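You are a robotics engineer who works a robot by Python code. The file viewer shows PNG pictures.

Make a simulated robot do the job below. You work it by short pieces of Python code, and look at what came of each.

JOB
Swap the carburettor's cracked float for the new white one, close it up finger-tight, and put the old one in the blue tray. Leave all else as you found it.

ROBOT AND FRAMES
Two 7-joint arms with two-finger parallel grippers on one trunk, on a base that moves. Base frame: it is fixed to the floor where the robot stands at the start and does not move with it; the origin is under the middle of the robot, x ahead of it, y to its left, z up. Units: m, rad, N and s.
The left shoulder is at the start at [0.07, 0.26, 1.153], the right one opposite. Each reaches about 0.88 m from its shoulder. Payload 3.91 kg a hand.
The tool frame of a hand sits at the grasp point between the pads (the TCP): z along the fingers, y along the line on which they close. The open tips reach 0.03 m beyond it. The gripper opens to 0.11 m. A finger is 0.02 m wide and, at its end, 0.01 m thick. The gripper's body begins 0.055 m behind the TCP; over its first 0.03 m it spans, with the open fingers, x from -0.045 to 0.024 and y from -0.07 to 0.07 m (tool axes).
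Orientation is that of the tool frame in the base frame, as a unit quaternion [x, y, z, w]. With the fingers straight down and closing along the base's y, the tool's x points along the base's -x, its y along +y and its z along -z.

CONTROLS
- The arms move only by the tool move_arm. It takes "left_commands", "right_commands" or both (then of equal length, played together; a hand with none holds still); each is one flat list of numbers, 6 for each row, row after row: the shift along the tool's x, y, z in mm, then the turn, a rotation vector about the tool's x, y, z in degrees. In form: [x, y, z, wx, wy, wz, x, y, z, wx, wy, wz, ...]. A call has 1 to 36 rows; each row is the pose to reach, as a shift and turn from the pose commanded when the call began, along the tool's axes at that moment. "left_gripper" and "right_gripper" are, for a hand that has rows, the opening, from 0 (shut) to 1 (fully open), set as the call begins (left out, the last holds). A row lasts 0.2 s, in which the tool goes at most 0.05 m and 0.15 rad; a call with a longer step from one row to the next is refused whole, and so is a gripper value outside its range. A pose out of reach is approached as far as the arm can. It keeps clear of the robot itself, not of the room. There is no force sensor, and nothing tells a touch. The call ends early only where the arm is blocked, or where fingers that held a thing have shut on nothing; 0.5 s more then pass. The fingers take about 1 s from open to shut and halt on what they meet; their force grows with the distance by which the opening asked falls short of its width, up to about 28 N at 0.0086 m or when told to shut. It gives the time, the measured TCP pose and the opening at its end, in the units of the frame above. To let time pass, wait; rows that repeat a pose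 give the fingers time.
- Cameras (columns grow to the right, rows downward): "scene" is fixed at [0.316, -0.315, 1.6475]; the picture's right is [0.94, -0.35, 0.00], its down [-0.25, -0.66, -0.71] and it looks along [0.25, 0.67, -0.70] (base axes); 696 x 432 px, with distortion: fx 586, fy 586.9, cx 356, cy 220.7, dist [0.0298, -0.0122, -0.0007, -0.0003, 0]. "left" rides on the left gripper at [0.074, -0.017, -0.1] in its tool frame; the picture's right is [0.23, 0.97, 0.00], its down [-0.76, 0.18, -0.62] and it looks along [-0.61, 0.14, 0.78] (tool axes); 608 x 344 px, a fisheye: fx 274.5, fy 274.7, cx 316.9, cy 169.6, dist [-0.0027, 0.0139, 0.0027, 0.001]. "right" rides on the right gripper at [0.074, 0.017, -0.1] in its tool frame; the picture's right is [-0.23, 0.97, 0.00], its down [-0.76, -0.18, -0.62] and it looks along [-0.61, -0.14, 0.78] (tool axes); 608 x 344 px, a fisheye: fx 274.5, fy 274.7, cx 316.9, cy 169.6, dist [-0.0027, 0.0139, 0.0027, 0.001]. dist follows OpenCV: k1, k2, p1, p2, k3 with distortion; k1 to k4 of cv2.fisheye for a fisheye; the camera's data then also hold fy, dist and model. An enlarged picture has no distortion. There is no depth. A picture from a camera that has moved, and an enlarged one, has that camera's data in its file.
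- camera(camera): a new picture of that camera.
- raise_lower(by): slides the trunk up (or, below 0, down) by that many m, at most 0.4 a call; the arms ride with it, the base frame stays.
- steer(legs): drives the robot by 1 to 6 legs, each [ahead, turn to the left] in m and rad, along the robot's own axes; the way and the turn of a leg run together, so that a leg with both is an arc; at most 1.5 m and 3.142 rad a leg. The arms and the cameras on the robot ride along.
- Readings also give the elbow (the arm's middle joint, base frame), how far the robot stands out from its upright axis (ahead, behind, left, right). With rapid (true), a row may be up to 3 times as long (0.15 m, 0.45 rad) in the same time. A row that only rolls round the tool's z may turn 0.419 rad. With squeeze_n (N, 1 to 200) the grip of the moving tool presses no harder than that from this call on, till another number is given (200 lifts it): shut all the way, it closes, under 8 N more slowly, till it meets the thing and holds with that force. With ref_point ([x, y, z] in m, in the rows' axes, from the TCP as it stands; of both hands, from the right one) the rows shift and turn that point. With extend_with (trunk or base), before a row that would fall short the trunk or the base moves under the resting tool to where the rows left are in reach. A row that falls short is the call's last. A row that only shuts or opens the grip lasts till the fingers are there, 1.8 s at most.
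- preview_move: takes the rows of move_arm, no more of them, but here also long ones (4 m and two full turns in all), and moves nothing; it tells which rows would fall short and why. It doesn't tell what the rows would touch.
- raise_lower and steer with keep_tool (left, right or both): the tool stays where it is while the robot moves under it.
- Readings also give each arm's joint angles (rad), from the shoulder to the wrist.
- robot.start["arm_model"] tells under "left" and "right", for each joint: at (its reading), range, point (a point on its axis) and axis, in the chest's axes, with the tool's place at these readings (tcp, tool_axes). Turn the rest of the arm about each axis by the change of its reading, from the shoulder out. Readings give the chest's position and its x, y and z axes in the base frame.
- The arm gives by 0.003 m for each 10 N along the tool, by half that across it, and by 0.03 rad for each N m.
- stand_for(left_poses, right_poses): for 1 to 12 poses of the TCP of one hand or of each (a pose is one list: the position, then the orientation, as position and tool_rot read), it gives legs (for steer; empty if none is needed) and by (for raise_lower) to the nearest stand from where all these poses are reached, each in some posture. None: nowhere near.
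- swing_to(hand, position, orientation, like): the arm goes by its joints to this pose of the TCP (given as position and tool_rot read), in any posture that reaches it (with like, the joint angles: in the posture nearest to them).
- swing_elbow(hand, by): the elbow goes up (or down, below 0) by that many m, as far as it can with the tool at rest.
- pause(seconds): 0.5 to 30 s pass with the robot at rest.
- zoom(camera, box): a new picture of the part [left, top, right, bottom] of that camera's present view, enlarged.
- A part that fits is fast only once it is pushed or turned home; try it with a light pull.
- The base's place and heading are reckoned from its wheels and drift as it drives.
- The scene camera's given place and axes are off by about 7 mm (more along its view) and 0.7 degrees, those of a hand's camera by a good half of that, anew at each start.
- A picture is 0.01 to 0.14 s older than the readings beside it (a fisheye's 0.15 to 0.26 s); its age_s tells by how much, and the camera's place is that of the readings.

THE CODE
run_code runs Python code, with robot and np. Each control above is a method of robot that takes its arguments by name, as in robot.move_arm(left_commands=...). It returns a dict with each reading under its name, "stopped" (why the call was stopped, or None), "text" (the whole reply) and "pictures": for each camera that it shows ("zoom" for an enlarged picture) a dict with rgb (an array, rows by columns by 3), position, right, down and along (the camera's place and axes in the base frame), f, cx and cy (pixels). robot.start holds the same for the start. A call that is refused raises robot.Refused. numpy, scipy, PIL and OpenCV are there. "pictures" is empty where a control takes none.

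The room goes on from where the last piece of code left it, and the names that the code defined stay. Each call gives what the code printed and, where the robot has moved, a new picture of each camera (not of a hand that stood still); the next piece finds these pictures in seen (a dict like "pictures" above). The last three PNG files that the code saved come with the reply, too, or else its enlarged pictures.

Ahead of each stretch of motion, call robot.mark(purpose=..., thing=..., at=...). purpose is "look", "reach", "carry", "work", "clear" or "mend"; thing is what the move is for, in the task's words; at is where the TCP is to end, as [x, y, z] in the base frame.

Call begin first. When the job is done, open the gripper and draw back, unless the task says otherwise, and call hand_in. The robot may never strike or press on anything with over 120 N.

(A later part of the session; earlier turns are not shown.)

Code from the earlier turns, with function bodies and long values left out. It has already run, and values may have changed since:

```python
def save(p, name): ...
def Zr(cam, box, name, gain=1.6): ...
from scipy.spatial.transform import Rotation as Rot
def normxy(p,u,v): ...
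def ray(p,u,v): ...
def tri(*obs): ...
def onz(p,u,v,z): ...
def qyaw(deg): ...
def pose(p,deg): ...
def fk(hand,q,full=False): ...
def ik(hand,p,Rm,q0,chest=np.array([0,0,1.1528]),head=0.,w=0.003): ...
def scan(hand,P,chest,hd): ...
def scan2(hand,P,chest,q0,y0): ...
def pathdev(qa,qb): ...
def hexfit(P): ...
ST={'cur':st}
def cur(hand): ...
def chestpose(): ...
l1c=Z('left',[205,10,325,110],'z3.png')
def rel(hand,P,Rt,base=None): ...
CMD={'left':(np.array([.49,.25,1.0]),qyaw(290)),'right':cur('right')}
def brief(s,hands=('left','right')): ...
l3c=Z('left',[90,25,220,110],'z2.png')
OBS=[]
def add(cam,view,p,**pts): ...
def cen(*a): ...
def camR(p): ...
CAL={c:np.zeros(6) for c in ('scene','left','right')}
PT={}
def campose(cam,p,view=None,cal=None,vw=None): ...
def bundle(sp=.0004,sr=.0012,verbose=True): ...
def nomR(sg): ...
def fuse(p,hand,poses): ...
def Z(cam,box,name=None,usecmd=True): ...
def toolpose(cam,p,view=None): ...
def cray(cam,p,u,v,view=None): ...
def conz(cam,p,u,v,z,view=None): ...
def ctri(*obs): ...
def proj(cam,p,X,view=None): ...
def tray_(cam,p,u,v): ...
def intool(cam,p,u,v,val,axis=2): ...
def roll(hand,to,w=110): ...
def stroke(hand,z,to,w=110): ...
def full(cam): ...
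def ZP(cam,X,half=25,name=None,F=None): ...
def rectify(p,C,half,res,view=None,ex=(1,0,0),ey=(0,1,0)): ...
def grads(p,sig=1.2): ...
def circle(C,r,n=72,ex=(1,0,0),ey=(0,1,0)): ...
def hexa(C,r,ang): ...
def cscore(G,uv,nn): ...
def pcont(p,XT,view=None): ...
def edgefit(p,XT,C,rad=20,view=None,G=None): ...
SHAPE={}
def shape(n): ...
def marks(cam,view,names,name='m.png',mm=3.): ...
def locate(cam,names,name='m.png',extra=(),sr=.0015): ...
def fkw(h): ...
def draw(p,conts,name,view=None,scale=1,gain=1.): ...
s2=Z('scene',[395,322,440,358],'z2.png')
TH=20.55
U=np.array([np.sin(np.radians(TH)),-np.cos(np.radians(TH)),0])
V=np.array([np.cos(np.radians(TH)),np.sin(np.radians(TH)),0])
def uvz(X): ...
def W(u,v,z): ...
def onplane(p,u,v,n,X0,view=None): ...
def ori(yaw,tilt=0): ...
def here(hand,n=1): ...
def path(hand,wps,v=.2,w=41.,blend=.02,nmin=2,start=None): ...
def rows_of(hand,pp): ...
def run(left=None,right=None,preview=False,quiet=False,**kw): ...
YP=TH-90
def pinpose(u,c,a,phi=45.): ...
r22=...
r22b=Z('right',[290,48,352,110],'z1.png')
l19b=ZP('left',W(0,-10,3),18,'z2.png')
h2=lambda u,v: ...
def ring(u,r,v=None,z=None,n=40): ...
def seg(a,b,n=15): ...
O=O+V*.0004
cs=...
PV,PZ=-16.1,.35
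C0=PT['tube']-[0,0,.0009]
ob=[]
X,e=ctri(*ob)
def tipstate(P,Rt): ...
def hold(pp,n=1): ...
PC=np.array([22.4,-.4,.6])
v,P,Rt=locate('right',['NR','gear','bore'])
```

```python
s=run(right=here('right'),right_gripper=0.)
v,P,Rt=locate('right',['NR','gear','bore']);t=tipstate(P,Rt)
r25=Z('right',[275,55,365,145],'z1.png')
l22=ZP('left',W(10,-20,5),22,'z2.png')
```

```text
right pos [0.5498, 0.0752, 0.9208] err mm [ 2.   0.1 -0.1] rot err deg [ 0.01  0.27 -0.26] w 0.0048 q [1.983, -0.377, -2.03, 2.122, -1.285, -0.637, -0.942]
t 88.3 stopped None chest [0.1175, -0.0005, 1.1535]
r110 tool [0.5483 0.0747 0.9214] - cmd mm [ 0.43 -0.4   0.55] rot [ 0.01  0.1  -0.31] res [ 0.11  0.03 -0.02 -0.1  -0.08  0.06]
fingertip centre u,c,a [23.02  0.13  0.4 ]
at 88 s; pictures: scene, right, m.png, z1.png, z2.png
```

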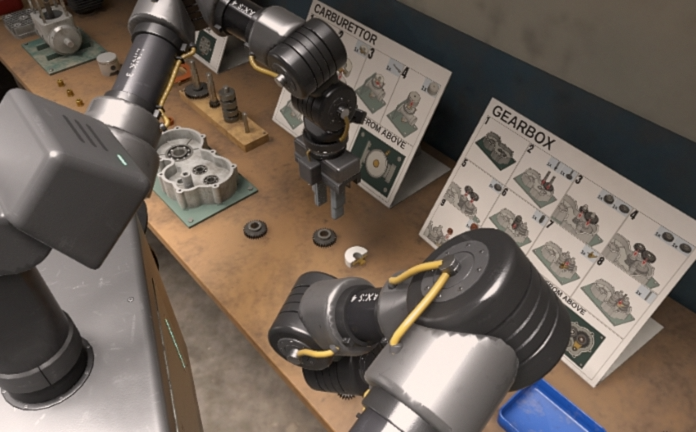

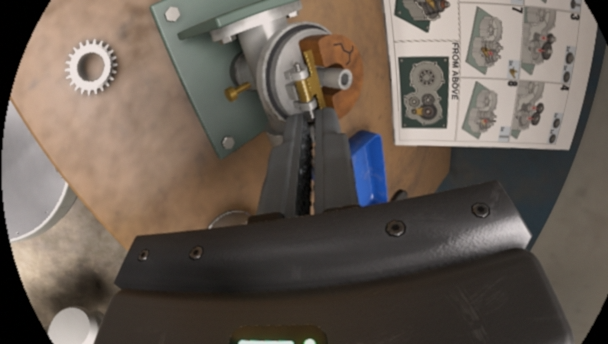

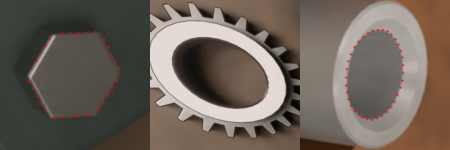

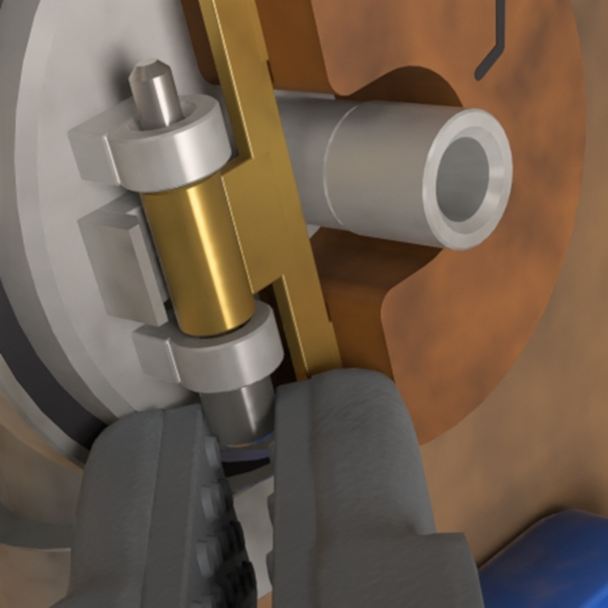

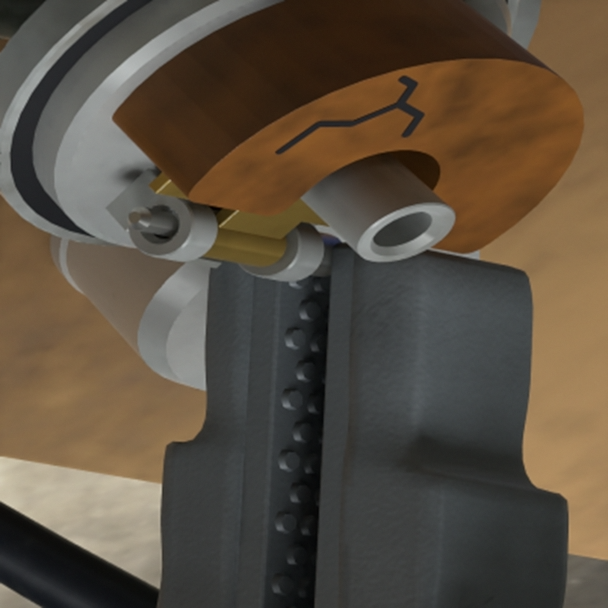

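```python
PC=np.array([35.6,-.4,.6])
robot.mark(purpose='work',thing='float hinge pin (pull out)',at=[float(x) for x in pinpose(*PC)[:3]])
s=run(right=hold(path('right',[pinpose(*PC)],v=.012)))
v,P,Rt=locate('right',['NR','gear','bore']);t=tipstate(P,Rt)
r26=Z('right',[275,55,365,145],'z1.png')
l23=ZP('left',W(15,-20,5),22,'z2.png')
```

```text
right pos [0.5538, 0.0637, 0.9219] err mm [1.3 0.9 1. ] rot err deg [ 0.01  0.27 -0.26] w 0.0048 q [1.981, -0.346, -2.04, 2.147, -1.279, -0.654, -0.951]
t 90.2 stopped None chest [0.1176, -0.0005, 1.1535]
r111 tool [0.5528 0.0634 0.9219] - cmd mm [0.29 0.66 1.05] rot [ 0.01  0.16 -0.24] res [ 0.1   0.02 -0.02 -0.07 -0.08  0.04]
fingertip centre u,c,a [35.16  0.62  0.21]
at 90 s; pictures: scene, right, m.png, z1.png, z2.png
```

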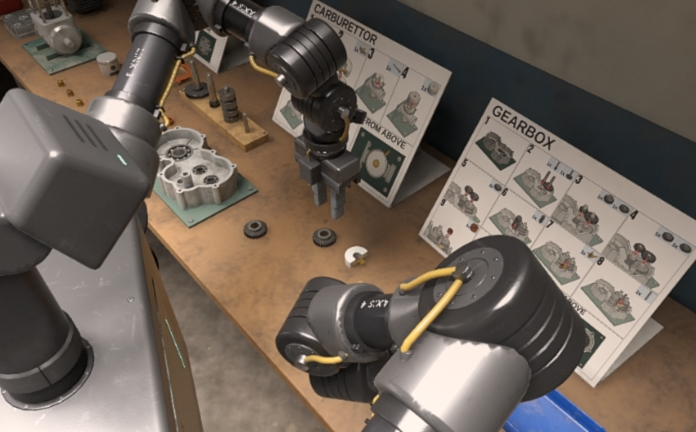

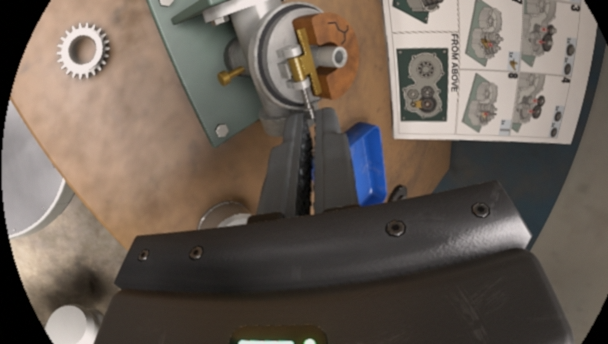

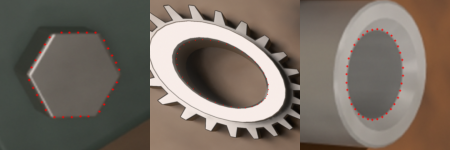

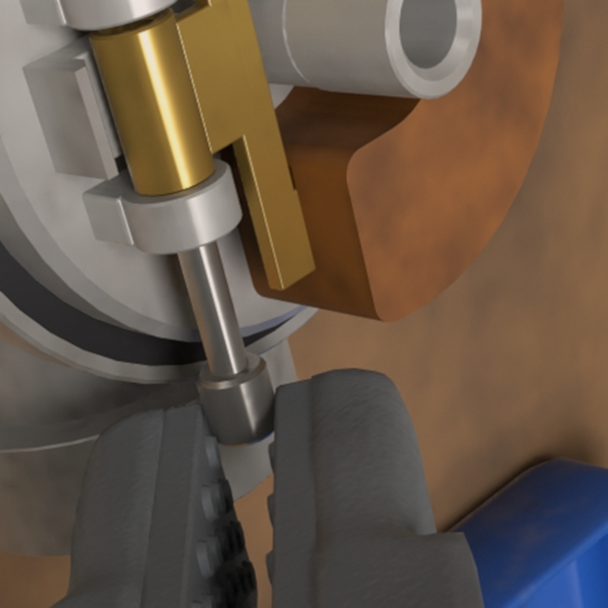

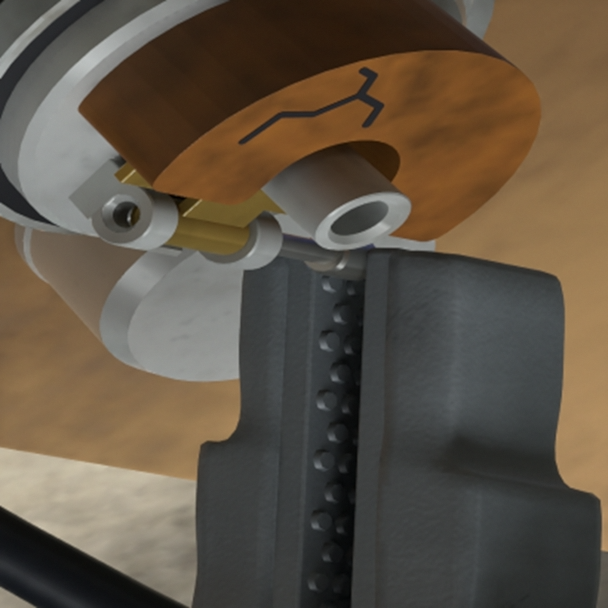

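```python
PC=np.array([33.3,-1.0,3.8])
robot.mark(purpose='reach',thing='float hinge pin (full grip on its head)',at=[float(x) for x in pinpose(*PC)[:3]])
s=run(right=here('right'),right_gripper=.08)
r27=Z('right',[275,55,365,145],'z3.png')
s=run(right=hold(path('right',[pinpose(*PC)],v=.015)))
v,P,Rt=locate('right',['NR','gear','bore']);t=tipstate(P,Rt)
r28=Z('right',[275,55,365,145],'z1.png')
l24=ZP('left',W(15,-20,5),22,'z2.png');save(r27,'z3.png')
```

```text
right pos [0.5539, 0.064, 0.9217] err mm [1.4 1.2 0.8] rot err deg [ 0.01  0.27 -0.26] w 0.0095 q [1.979, -0.346, -2.04, 2.145, -1.279, -0.654, -0.953]
t 91.2 stopped None chest [0.1176, -0.0005, 1.1535]
right pos [0.5549, 0.0658, 0.9176] err mm [ 1.5  0.2 -0.6] rot err deg [ 0.01  0.27 -0.26] w 0.0095 q [1.97, -0.349, -2.044, 2.131, -1.274, -0.656, -0.962]
t 92.2 stopped None chest [0.1176, -0.0005, 1.1535]
r112 tool [0.5536 0.0656 0.919 ] - cmd mm [0.24 0.06 0.87] rot [ 0.01  0.16 -0.28] res [ 0.09  0.05 -0.01 -0.09 -0.07  0.04]
fingertip centre u,c,a [33.4  -0.29  3.36]
at 92 s; pictures: scene, right, z1.png, z2.png, z3.png
```

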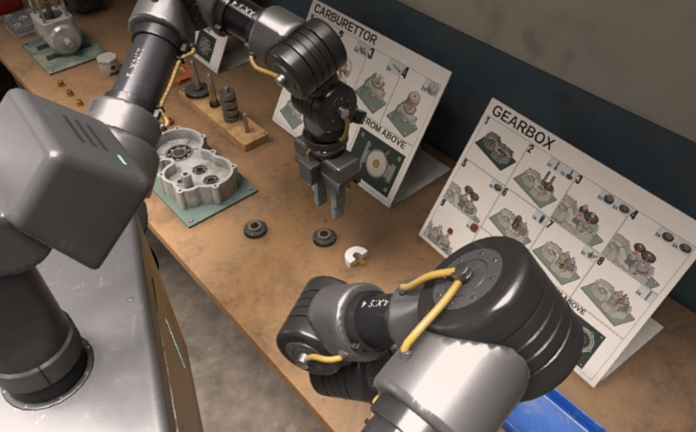

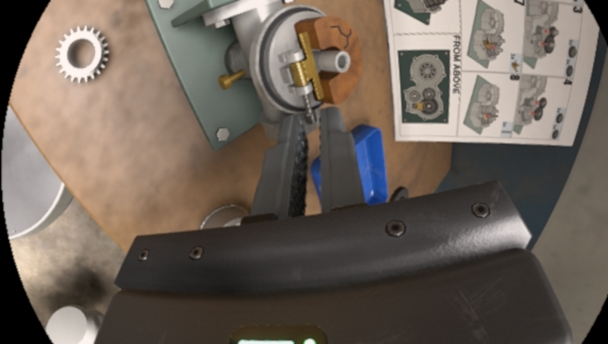

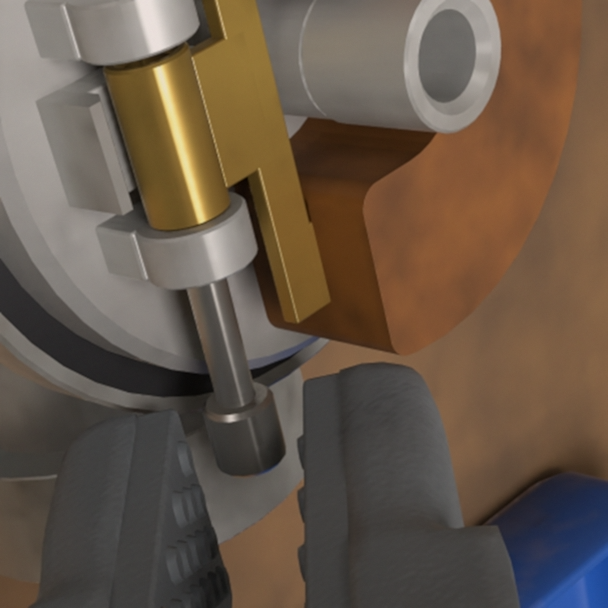

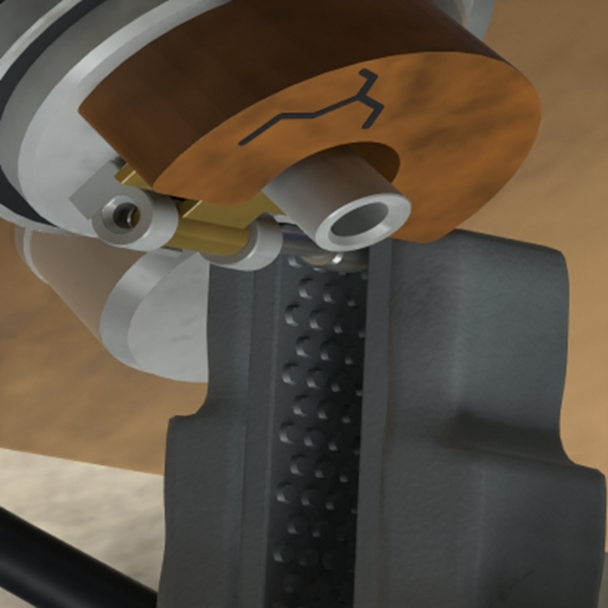

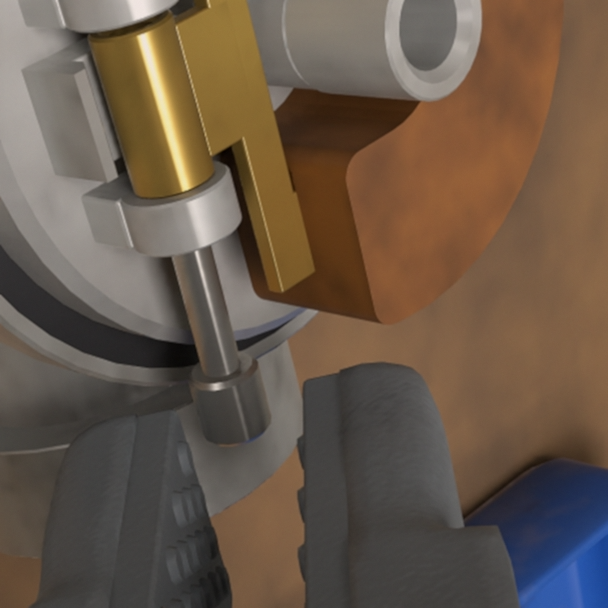

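```python
s=run(right=here('right'),right_gripper=0.)
v,P,Rt=locate('right',['NR','gear','bore']);TG=tipstate(P,Rt);PINGRIP=(P,Rt)
r29=Z('right',[275,55,365,145],'z3.png')
if s['right_gripper_width']>.004:
    PC=np.array([50.,-.8,3.8])
    robot.mark(purpose='work',thing='float hinge pin (pull out)',at=[float(x) for x in pinpose(*PC)[:3]])
    s=run(right=hold(path('right',[pinpose(*PC)],v=.018)))
    vr30,P,Rt=locate('right',['NR','gear','bore']);t=tipstate(P,Rt);PINOUT=(P,Rt)
    r30=Z('right',[265,40,365,140],'z1.png')
    l25=ZP('left',W(25,-20,5),22,'z2.png');save(r29,'z3.png')
```

```text
right pos [0.5548, 0.0663, 0.9174] err mm [ 1.4  0.7 -0.8] rot err deg [-0.25 -0.18 -0.29] w 0.0049 q [1.972, -0.36, -2.047, 2.129, -1.283, -0.66, -0.953]
t 92.8 stopped None chest [0.1175, -0.0003, 1.1535]
r113 tool [0.5539 0.0667 0.9182] - cmd mm [ 0.5   1.12 -0.  ] rot [-0.18 -0.17 -0.19] res [ 0.18  0.05 -0.02 -0.07 -0.12  0.01]
fingertip centre u,c,a [32.58 -0.34  4.41]
right pos [0.5599, 0.0503, 0.9189] err mm [0.5 0.3 0.6] rot err deg [-0.25 -0.18 -0.29] w 0.0049 q [1.969, -0.318, -2.065, 2.166, -1.276, -0.686, -0.962]
t 94.8 stopped None chest [0.1176, -0.0005, 1.1535]
r114 tool [0.5595 0.0508 0.9181] - cmd mm [ 0.13  0.83 -0.19] rot [-0.18 -0.13 -0.26] res [-0.01  0.07  0.02 -0.04 -0.01 -0.02]
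fingertip centre u,c,a [49.44 -0.62  4.22]
at 95 s; pictures: scene, right, z1.png, z2.png, z3.png
```

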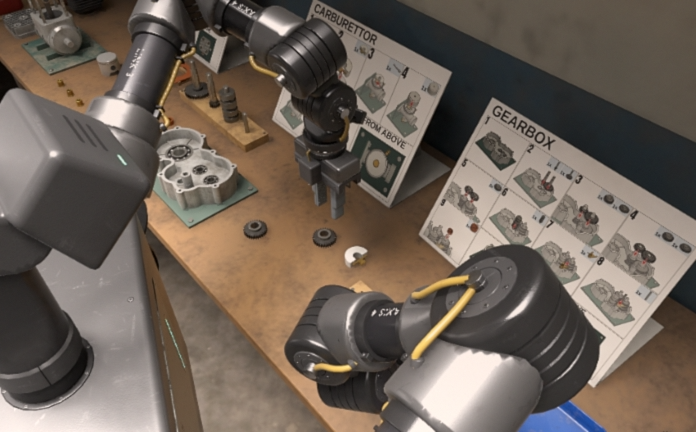

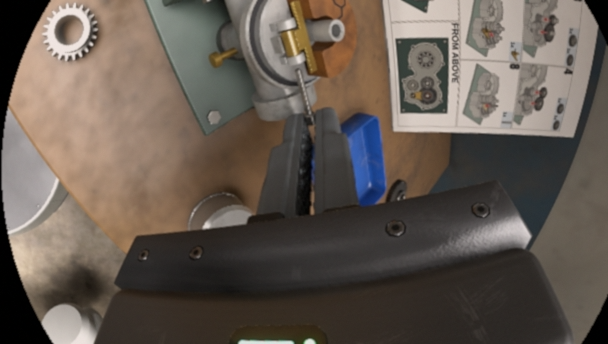

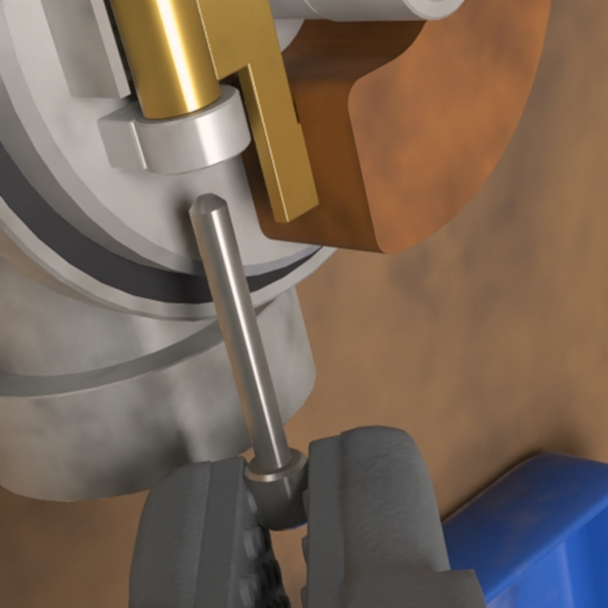

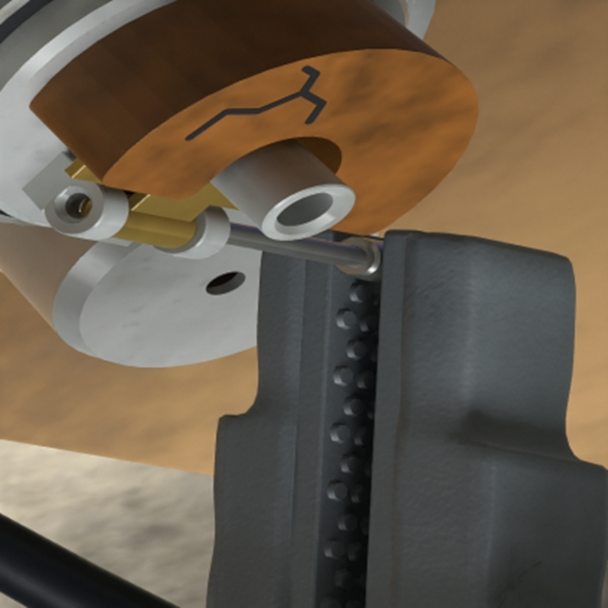

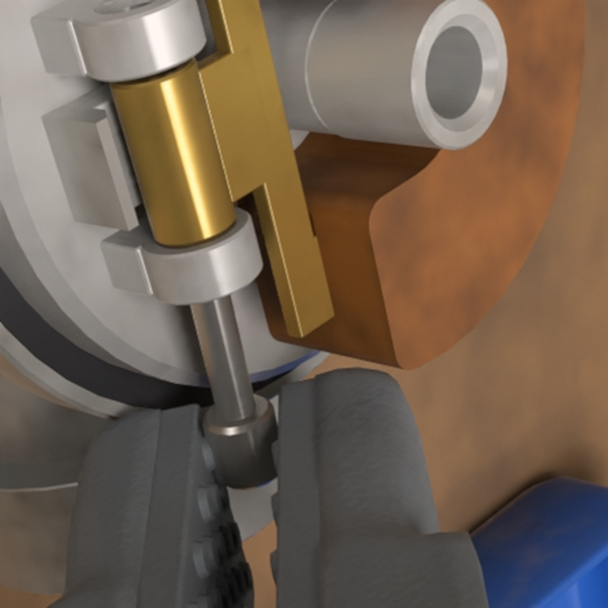

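```python
PARK=np.r_[.55,-.17,.98,YP,45]
pr=path('right',[pinpose(75,0,-10),PARK],v=.15,blend=.02)
YF=TH+180
pl=np.vstack([here('left',6),hold(path('left',[np.r_[W(0,1,85),YF],np.r_[W(0,1,60),YF]],v=.16,blend=.025))])
pv=run(left=pl,right=pr,preview=True)
if 'short' not in pv['text']:
    robot.mark(purpose='reach',thing='cracked float',at=[float(x) for x in W(0,1,29)])
    s=run(left=pl,right=pr,left_gripper=.53)
    vl26,P,Rt=locate('left',['FL','FR','gear','bore']);print(uvz(P))
    l26=Z('left',[255,50,375,165],'z1.png')
    s3=Z('scene',[395,322,440,358],'z2.png')
```

```text
18 rows: right hand would fall short: row 7, 8, 9, 10, 11, 12, 13, 14, 15, 16, 17, 18 (row 7: joint 3, 4 at its end (1 is at the shoulder); short by 0.03 m and 0.0 rad; the last pose is in reach with the trunk moved by 0.15 m; with extend_with the robot looks for a place from which the rows are in reach)
at 95 s; pictures: scene
```

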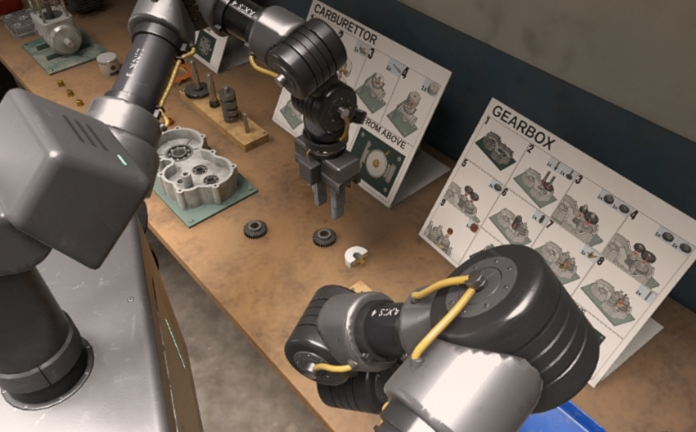

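```python
PARK=np.r_[.615,-.20,.95,YP,45]
pr=path('right',[pinpose(75,0,-10),PARK],v=.15,blend=.02)
pv=run(left=pl,right=pr,preview=True)
if 'short' not in pv['text']:
    robot.mark(purpose='reach',thing='cracked float',at=[float(x) for x in W(0,1,29)])
    s=run(left=pl,right=pr,left_gripper=.53)
    vl26,P,Rt=locate('left',['FL','FR','gear','bore']);print(uvz(P))
    l26=Z('left',[255,50,375,165],'z1.png')
    s3=Z('scene',[395,322,440,358],'z2.png')
```

```text
18 rows: every row is in reach
left pos [0.5746, 0.1079, 0.9588] err mm [-1.1 -1.6 -1.2] rot err deg [0.21 0.15 0.07] w 0.058 q [2.033, 0.257, -1.97, 2.004, -1.14, 0.295, 0.511]
right pos [0.6147, -0.2, 0.9495] err mm [-0.3  0.  -0.5] rot err deg [-0.08 -0.04 -0.13] w 0.0049 q [1.883, 0.717, -2.011, 2.424, -0.977, -0.764, -1.957]
t 98.7 stopped None chest [0.1175, -0.001, 1.1527]
l115 tool [0.5746 0.1077 0.9584] - cmd mm [-1.12 -1.76 -1.61] rot [ 0.42  0.06 -0.61] res [-0.01  0.91  0.04 -0.04 -0.27 -0.66  0.11  0.05]
[ 1.26 -0.66 58.39]
at 99 s; pictures: scene, right, left, m.png, z1.png, z2.png
```

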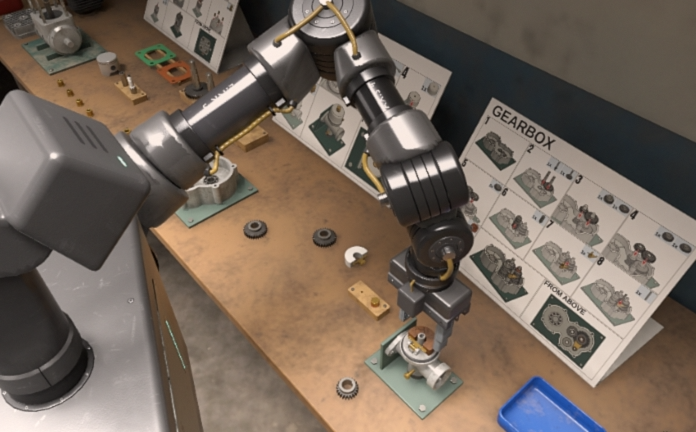

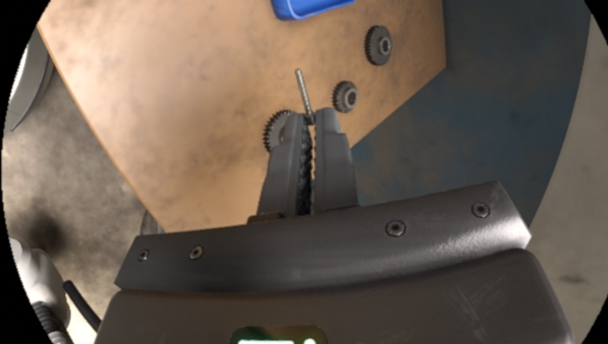

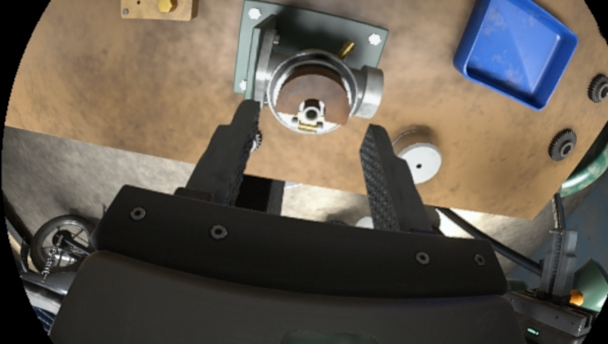

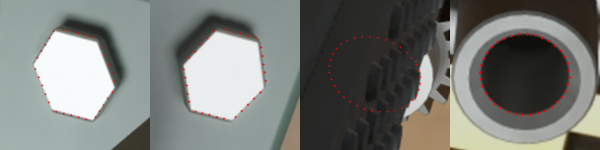

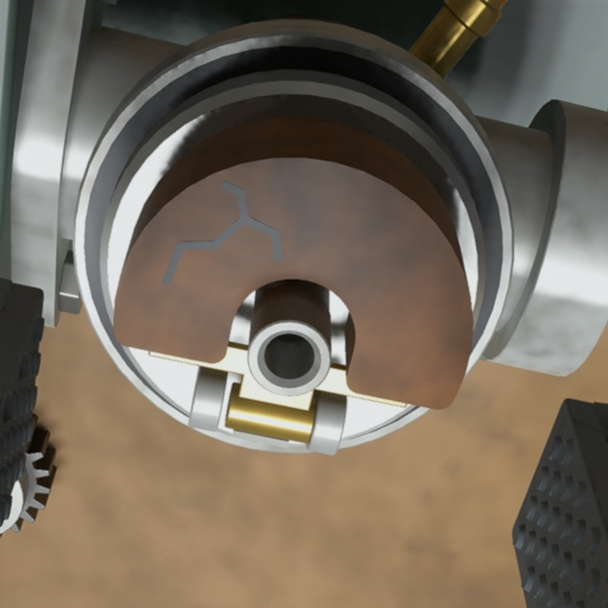

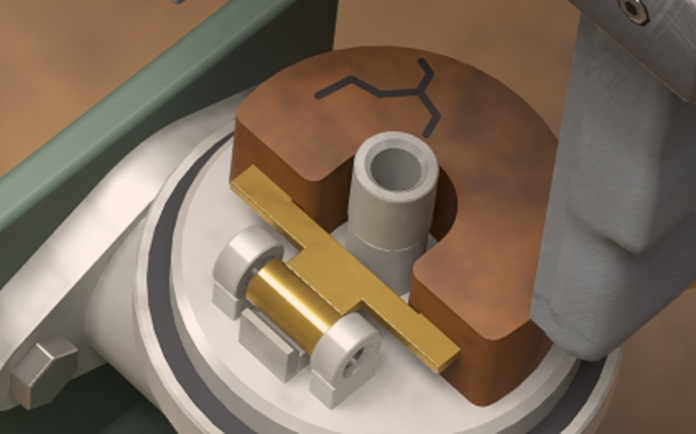

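```python
OBS[:]=[o for o in OBS if not(o[1]==vl26 and o[3]=='gear') and o[1] not in ('r109','r110','r111','r112','r113')]
F=marks('left',vl26,['b2'],'m.png') if False else None
bundle(sp=.0007,sr=.0015,verbose=False)
r=[(o[1],o[3],np.round(proj(o[0],o[2],PT[o[3]],o[1])[0]-o[4:6],1)) for o in OBS];print([a for a in r if np.abs(a[2]).max()>1.5])
for c in CAL: print(c,CAL[c]*1000)
for n in ('tube','bore','bolt','tabA','foot','NL','NR','FL','FR'): print(n,uvz(PT[n]))
P,Rt=toolpose('left',l26,vl26);print(uvz(P),np.degrees((Rot.from_matrix(Rt)*CMD['left'][1].inv()).as_rotvec()))
s=run(left=hold(path('left',[np.r_[W(-.7,1.5,30),YF]],v=.06)))
v,P,Rt=locate('left',['FL','FR','bore']);print(uvz(P))
l27=Z('left',[245,60,385,195],'z1.png')
```

```text
[('l1', 'bolt', array([-0.9,  1.6])), ('r13', 'b2', array([ 2. , -0.2])), ('s', 'cend', array([-0.4,  2.1])), ('s', 'tabB', array([ 0.6, -1.9]))]
scene [ -3.4919  -2.5101 -11.9457 -11.5402  -3.1783  -0.2056]
left [ 3.1333 -1.0088 -0.9768 -8.765  -5.8421  3.6702]
right [ 2.2411  0.6908 -1.0037  1.1828 -5.2203 -1.2203]
tube [ 0.07  0.15 15.86]
bore [ 0.08 -0.1  15.32]
bolt [ 0.07 -0.21 29.3 ]
tabA [ -4.96 -10.31   3.19]
foot [-10.22 -19.98  -5.9 ]
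NL [-61.97 -36.23 -90.36]
NR [ 48.2  -36.   -90.21]
FL [-61.95  36.1  -90.5 ]
FR [ 48.4   36.2  -89.79]
[ 1.09 -0.15 58.94] [0.136  0.1391 0.0326]
left pos [0.575, 0.1113, 0.9293] err mm [-0.9  1.  -0.7] rot err deg [0.21 0.15 0.07] w 0.058 q [1.972, 0.255, -1.997, 2.002, -1.127, 0.227, 0.506]
t 99.9 stopped None chest [0.1177, -0.0008, 1.1527]
l116 tool [0.5743 0.1105 0.9314] - cmd mm [-1.67  0.13  1.42] rot [0.13 0.14 0.02] res [-0.   -0.03 -0.02  0.03  0.02  0.02]
[-1.41 -0.02 31.42]
at 100 s; pictures: scene, left, m.png, z1.png
```

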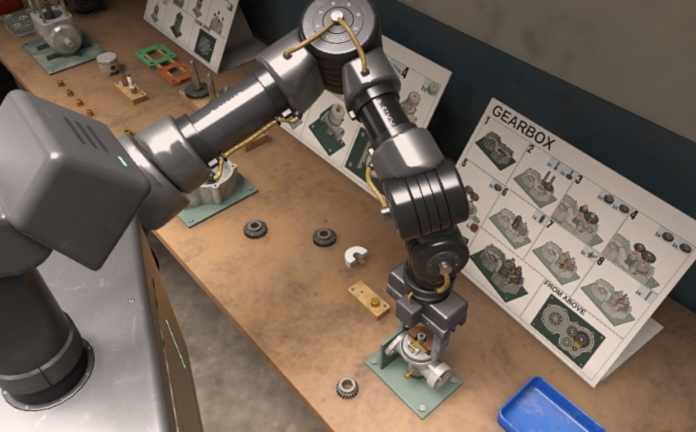

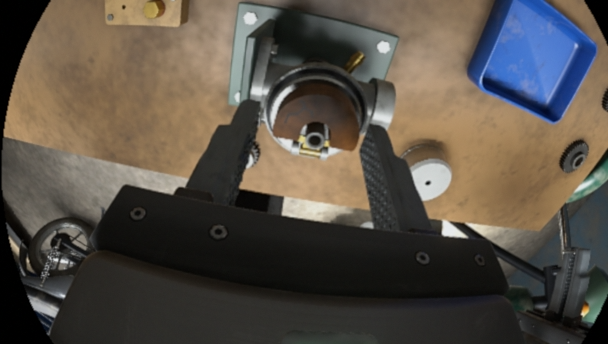

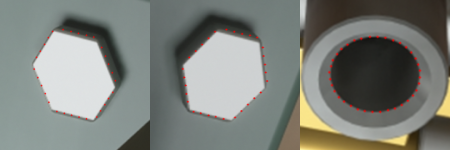

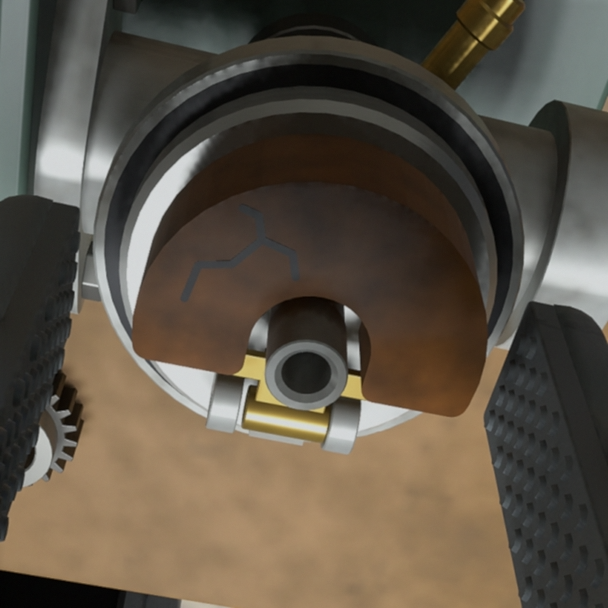

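```python
O=O+[0,0,.0004]
s=run(left=hold(path('left',[np.r_[W(.4,1.8,28.5),YF]],v=.02),4),left_gripper=0.,squeeze_n=10)
v,P,Rt=locate('left',['FL','FR','bore']);print(uvz(P));OLDGRIP=(P,Rt)
l28=Z('left',[245,60,385,195],'z1.png')
s4=Z('scene',[395,322,440,358],'z2.png')
print(ST['cur']['right_gripper_width'])
```

```text
left pos [0.5767, 0.109, 0.9287] err mm [ 0.1 -0.4 -0.2] rot err deg [ 0.21  0.15 -0.04] w 0.0447 q [1.97, 0.251, -1.995, 1.995, -1.127, 0.229, 0.501]
t 102.3 stopped None chest [0.1176, -0.0008, 1.1527]
l117 tool [0.5765 0.1094 0.9293] - cmd mm [-0.12  0.02  0.43] rot [ 0.12  0.12 -0.02] res [-0.01 -0.01 -0.01  0.01  0.02  0.01]
[ 0.34  1.7  28.93]
0.0049
at 102 s; pictures: scene, left, m.png, z1.png, z2.png
```

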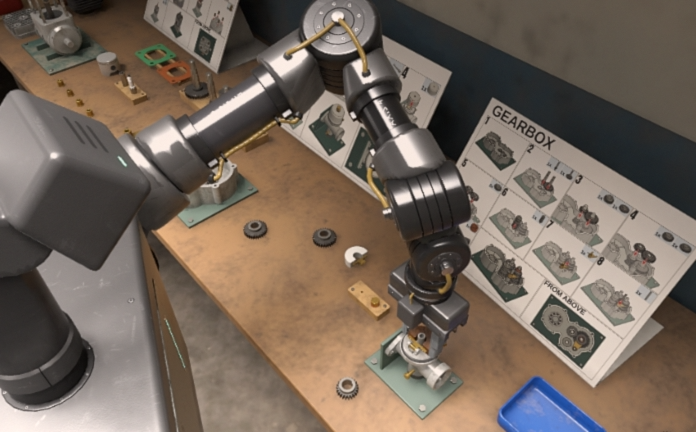

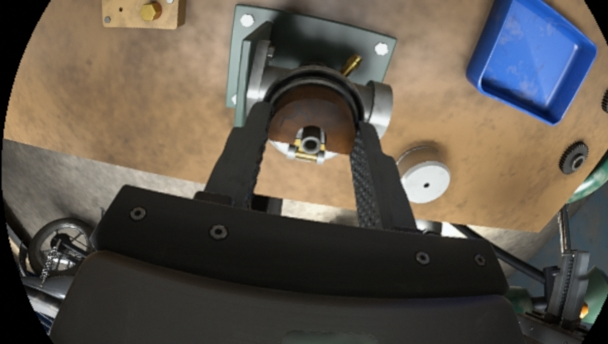

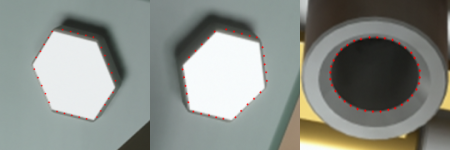

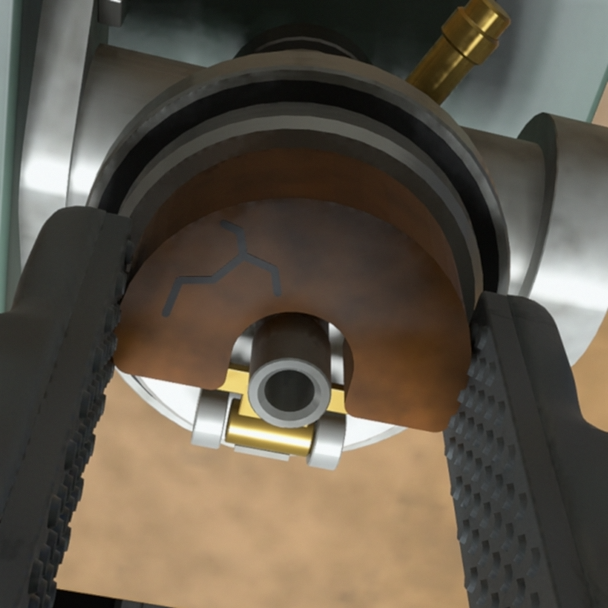

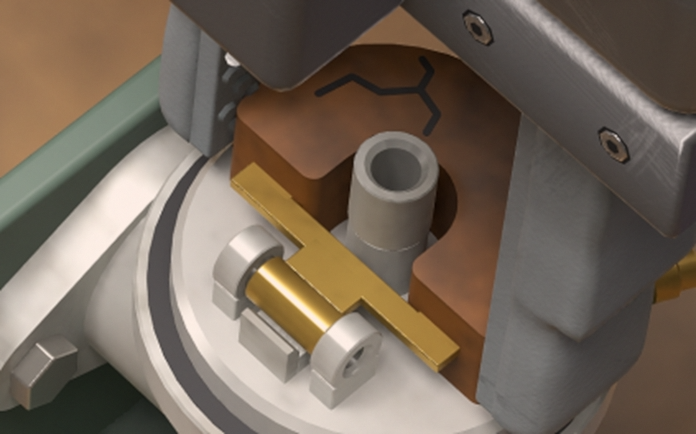

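```python
Fl=full('left');Fs=full('scene')
X,e=ctri(('scene',Fs,500,414),('left',Fl,481,84));print(X,e)
X,e=ctri(('scene',Fs,500,414),('left',Fl,469,76));print(X,e)
for z in (.82,.83):
    cs=[conz('scene',Fs,535,377,z),conz('scene',Fs,499,414,z),conz('scene',Fs,605,429,z),conz('left',Fl,556,125,z),conz('left',Fl,597,42,z),conz('left',Fl,481,84,z)]
    print(z,[uvz(c)[:2] for c in cs])
lT=Z('left',[455,0,608,135],'z3.png')
robot.mark(purpose='carry',thing='cracked float',at=[.72,-.035,.838])
s=run(left=path('left',[np.r_[W(.4,1.6,40),YF],np.r_[W(.4,1.0,70),YF]],v=.035,blend=.005))
l29=Z('left',[245,60,385,195],'z1.png')
s5=Z('scene',[395,322,440,358],'z2.png');save(lT,'z3.png')
```

```text
[ 0.6596 -0.006   0.8264] [1.68 1.68]
[ 0.6609 -0.0009  0.8145] [1.91 1.91]
0.82 [array([132.28, 131.71]), array([134.48,  39.72]), array([251.99, 139.27]), array([271.79,  34.29]), array([265.22, 138.93]), array([143.79,  39.09])]
0.83 [array([134.39, 125.38]), array([136.56,  34.49]), array([252.67, 132.85]), array([258.17,  36.31]), array([251.92, 135.96]), array([136.27,  40.88])]
left pos [0.5748, 0.1082, 0.9702] err mm [-1.1 -0.9 -0.2] rot err deg [ 0.21  0.15 -0.04] w 0.0447 q [2.054, 0.262, -1.965, 2.002, -1.145, 0.321, 0.506]
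t 104.2 stopped None chest [0.1176, -0.0008, 1.1536]
at 104 s; pictures: scene, left, z1.png, z2.png, z3.png
```

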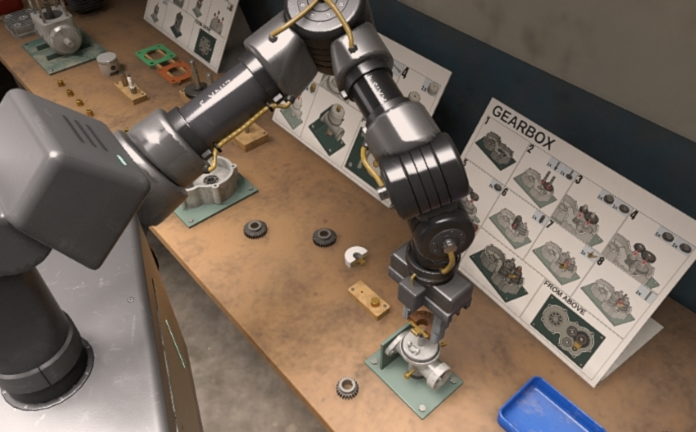

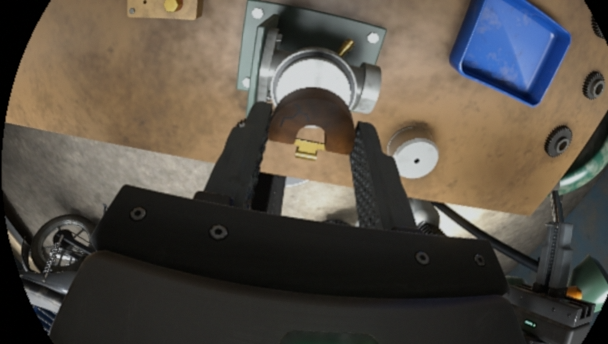

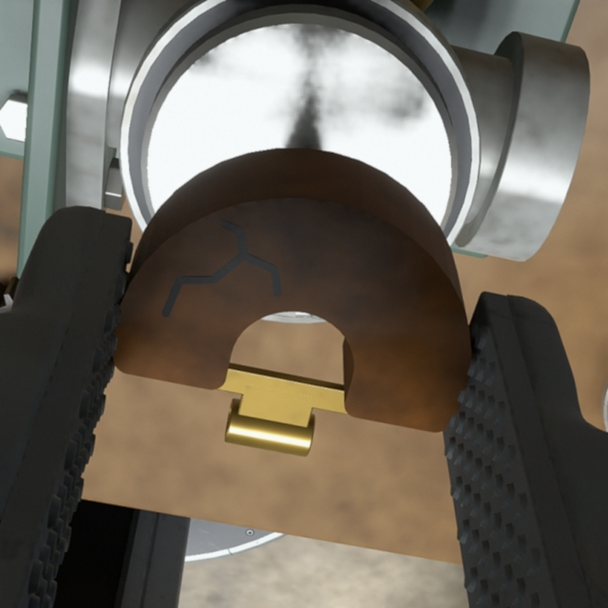

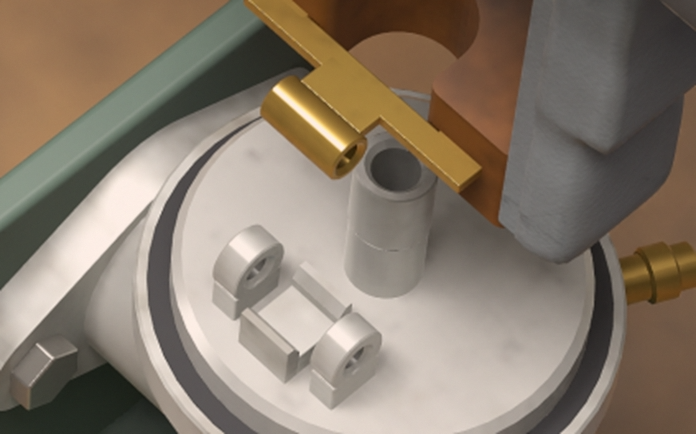

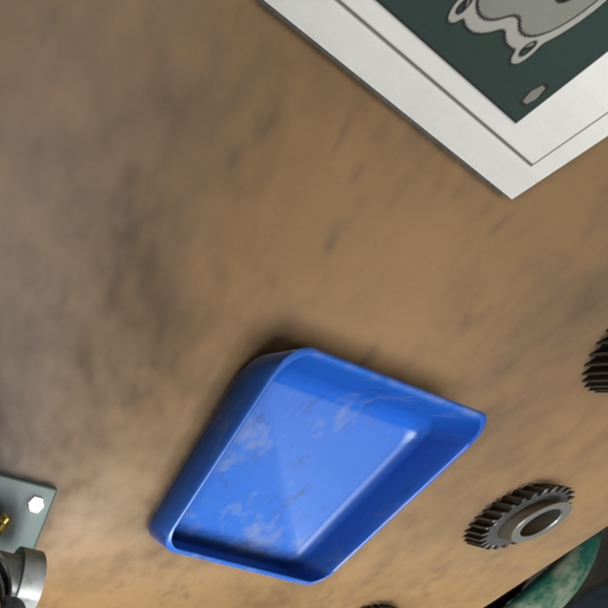

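```python
T=W(192,80,0)
pl=path('left',[(T[0],T[1],.965,YF),(T[0],T[1],.848,YF)],v=.16,blend=.05)
pl=np.vstack([pl[:-1],[(T[0],T[1],z,YF,0) for z in (.847,.843,.84,.838,.838)]])
pv=run(left=pl,preview=True)
if 'short' not in pv['text']:
    robot.mark(purpose='carry',thing='cracked float',at=[T[0],T[1],.838])
    s=run(left=pl);print(fkw('left'))
    l30=Z('left',[245,60,385,195],'z1.png')
    r31=Z('right',[220,0,420,130],'z2.png')
```

```text
16 rows: every row is in reach
left pos [0.7181, -0.0431, 0.8386] err mm [ 1.  -0.5  0.6] rot err deg [ 0.11  0.02 -0.04] w 0.0447 q [1.688, -0.333, -2.253, 0.824, -1.073, 0.553, 0.052]
t 107.5 stopped None chest [0.117, 0.0005, 1.1515]
[ 0.7184 -0.0426  0.8393]
at 108 s; pictures: scene, left, z1.png, z2.png
```

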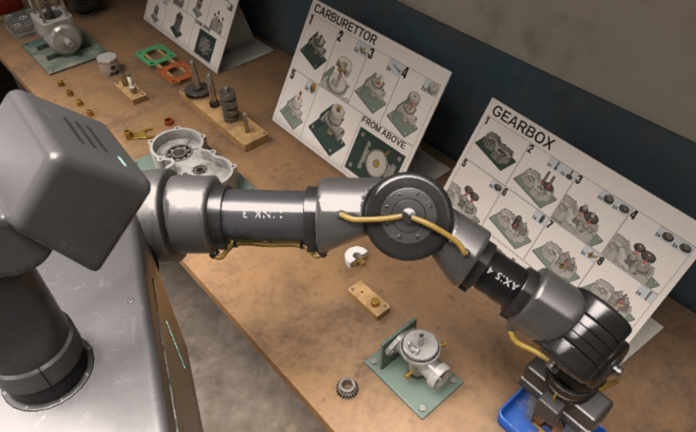

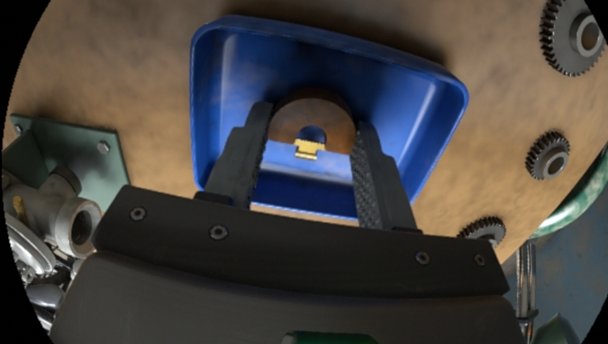

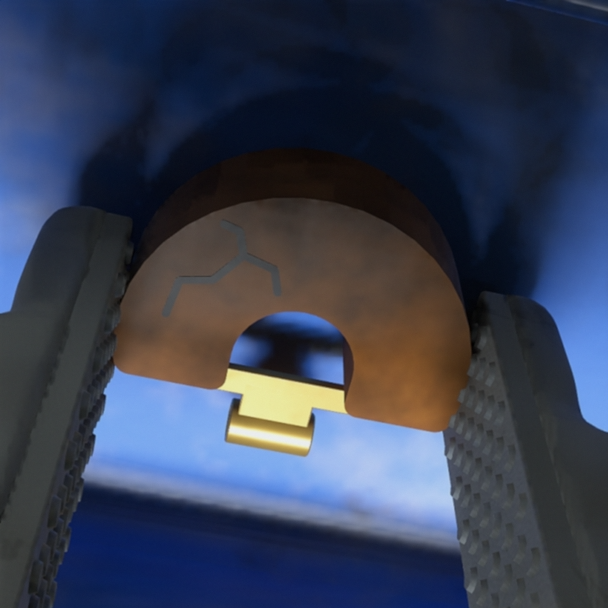

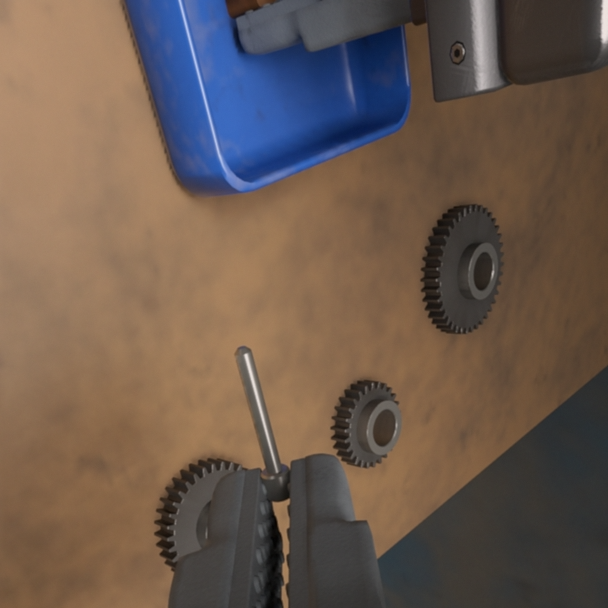

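```python
robot.mark(purpose='clear',thing='cracked float',at=[T[0],T[1],.95])
s=run(left=here('left'),left_gripper=.54)
l31=Z('left',[245,60,385,195],'z1.png')
s6=Z('scene',[338,240,376,274],'z2.png')
l1c['cam']='left';l3c['cam']='left'
C0=np.array([.567,.374,.815]);ob=[]
def arc(C,r,a0,a1,n=60):
    a=np.radians(np.linspace(a0,a1,n));return np.array(C)+r*np.c_[np.cos(a),np.sin(a),0*a],np.c_[-np.sin(a),np.cos(a),0*a]
for p,vw,rad in ((l1c,'l1',15),(l3c,'l3',15),(s6,None,35)):
    c=edgefit(p,arc(C0,.0225,10,210),C0,rad,vw)[0];ob.append((p['cam'],p,*c,vw))
NF,e=ctri(*ob);print(NF,e)
a=conz('scene',s6,303,326,NF[2]-.006);b=conz('scene',s6,478,199,NF[2]-.006);print(a,b,np.degrees(np.arctan2(*(b-a)[1::-1])),np.linalg.norm(b-a))
draw(s6,[arc(NF,.0225,0,360,120),arc(NF,.008,0,360)],'z2.png')
```

```text
left pos [0.7182, -0.0432, 0.8388] err mm [ 1.1 -0.6  0.8] rot err deg [ 0.11  0.02 -0.04] w 0.0597 q [1.686, -0.332, -2.251, 0.827, -1.073, 0.55, 0.054]
t 108.3 stopped None chest [0.1174, 0.0006, 1.1514]
[0.572  0.377  0.8149] [0.19 0.27 0.32]
[0.5591 0.3589 0.8089] [0.5926 0.3731 0.8089] 22.93684591216215 0.03635725783711746
at 108 s; pictures: scene, left, z1.png, z2.png
```

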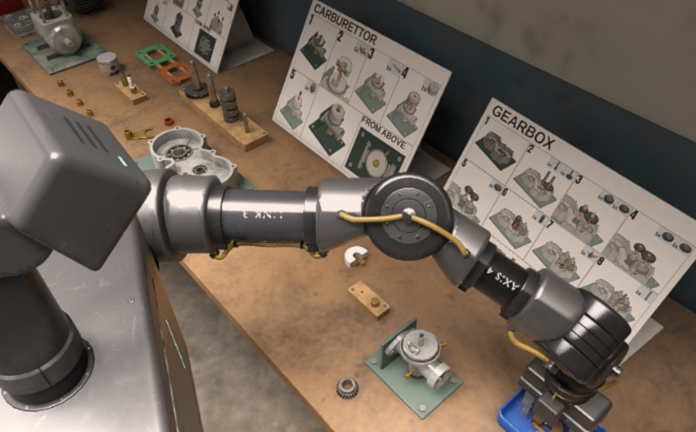

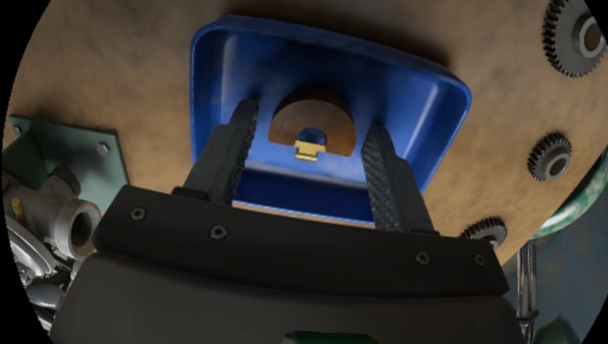

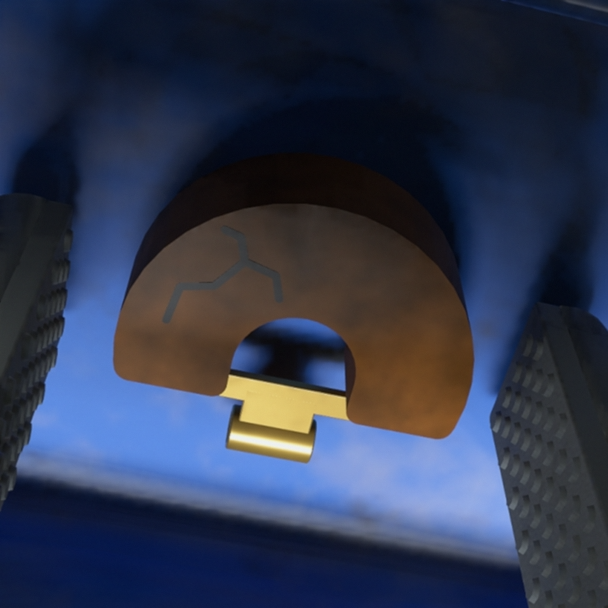

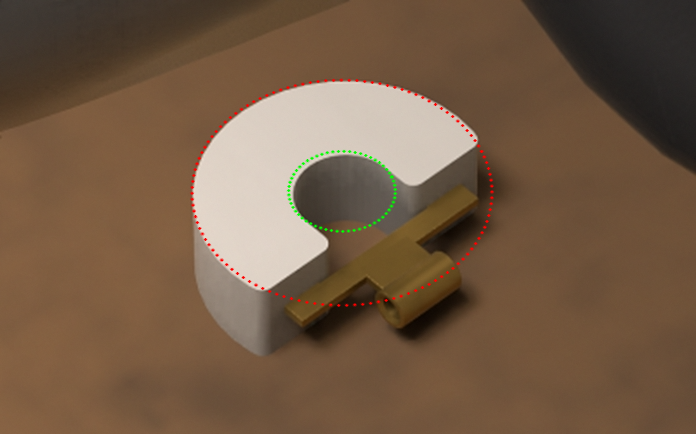

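```python
G0=NF-U*.0017
pl=hold(path('left',[(T[0],T[1],.97,YF),(G0[0]+.01,G0[1]-.03,.97,280),(G0[0],G0[1],.90,291.3),(G0[0],G0[1],.858,291.3)],v=.2,blend=.05))
pv=run(left=pl,preview=True)
if 'short' not in pv['text']:
    robot.mark(purpose='reach',thing='new white float',at=[G0[0],G0[1],.835])
    s=run(left=pl)
    l32=Z('left',[245,45,385,180],'z1.png');print(fkw('left'))
```

```text
19 rows: every row is in reach
left pos [0.5699, 0.3769, 0.8595] err mm [-1.5 -1.7  1.5] rot err deg [-0.03  0.16  0.14] w 0.0597 q [1.866, 0.927, -2.135, 2.012, -1.204, 0.024, 1.415]
t 112.6 stopped None chest [0.1185, -0.0008, 1.1528]
[0.5706 0.3766 0.8589]
at 113 s; pictures: scene, left, z1.png
```

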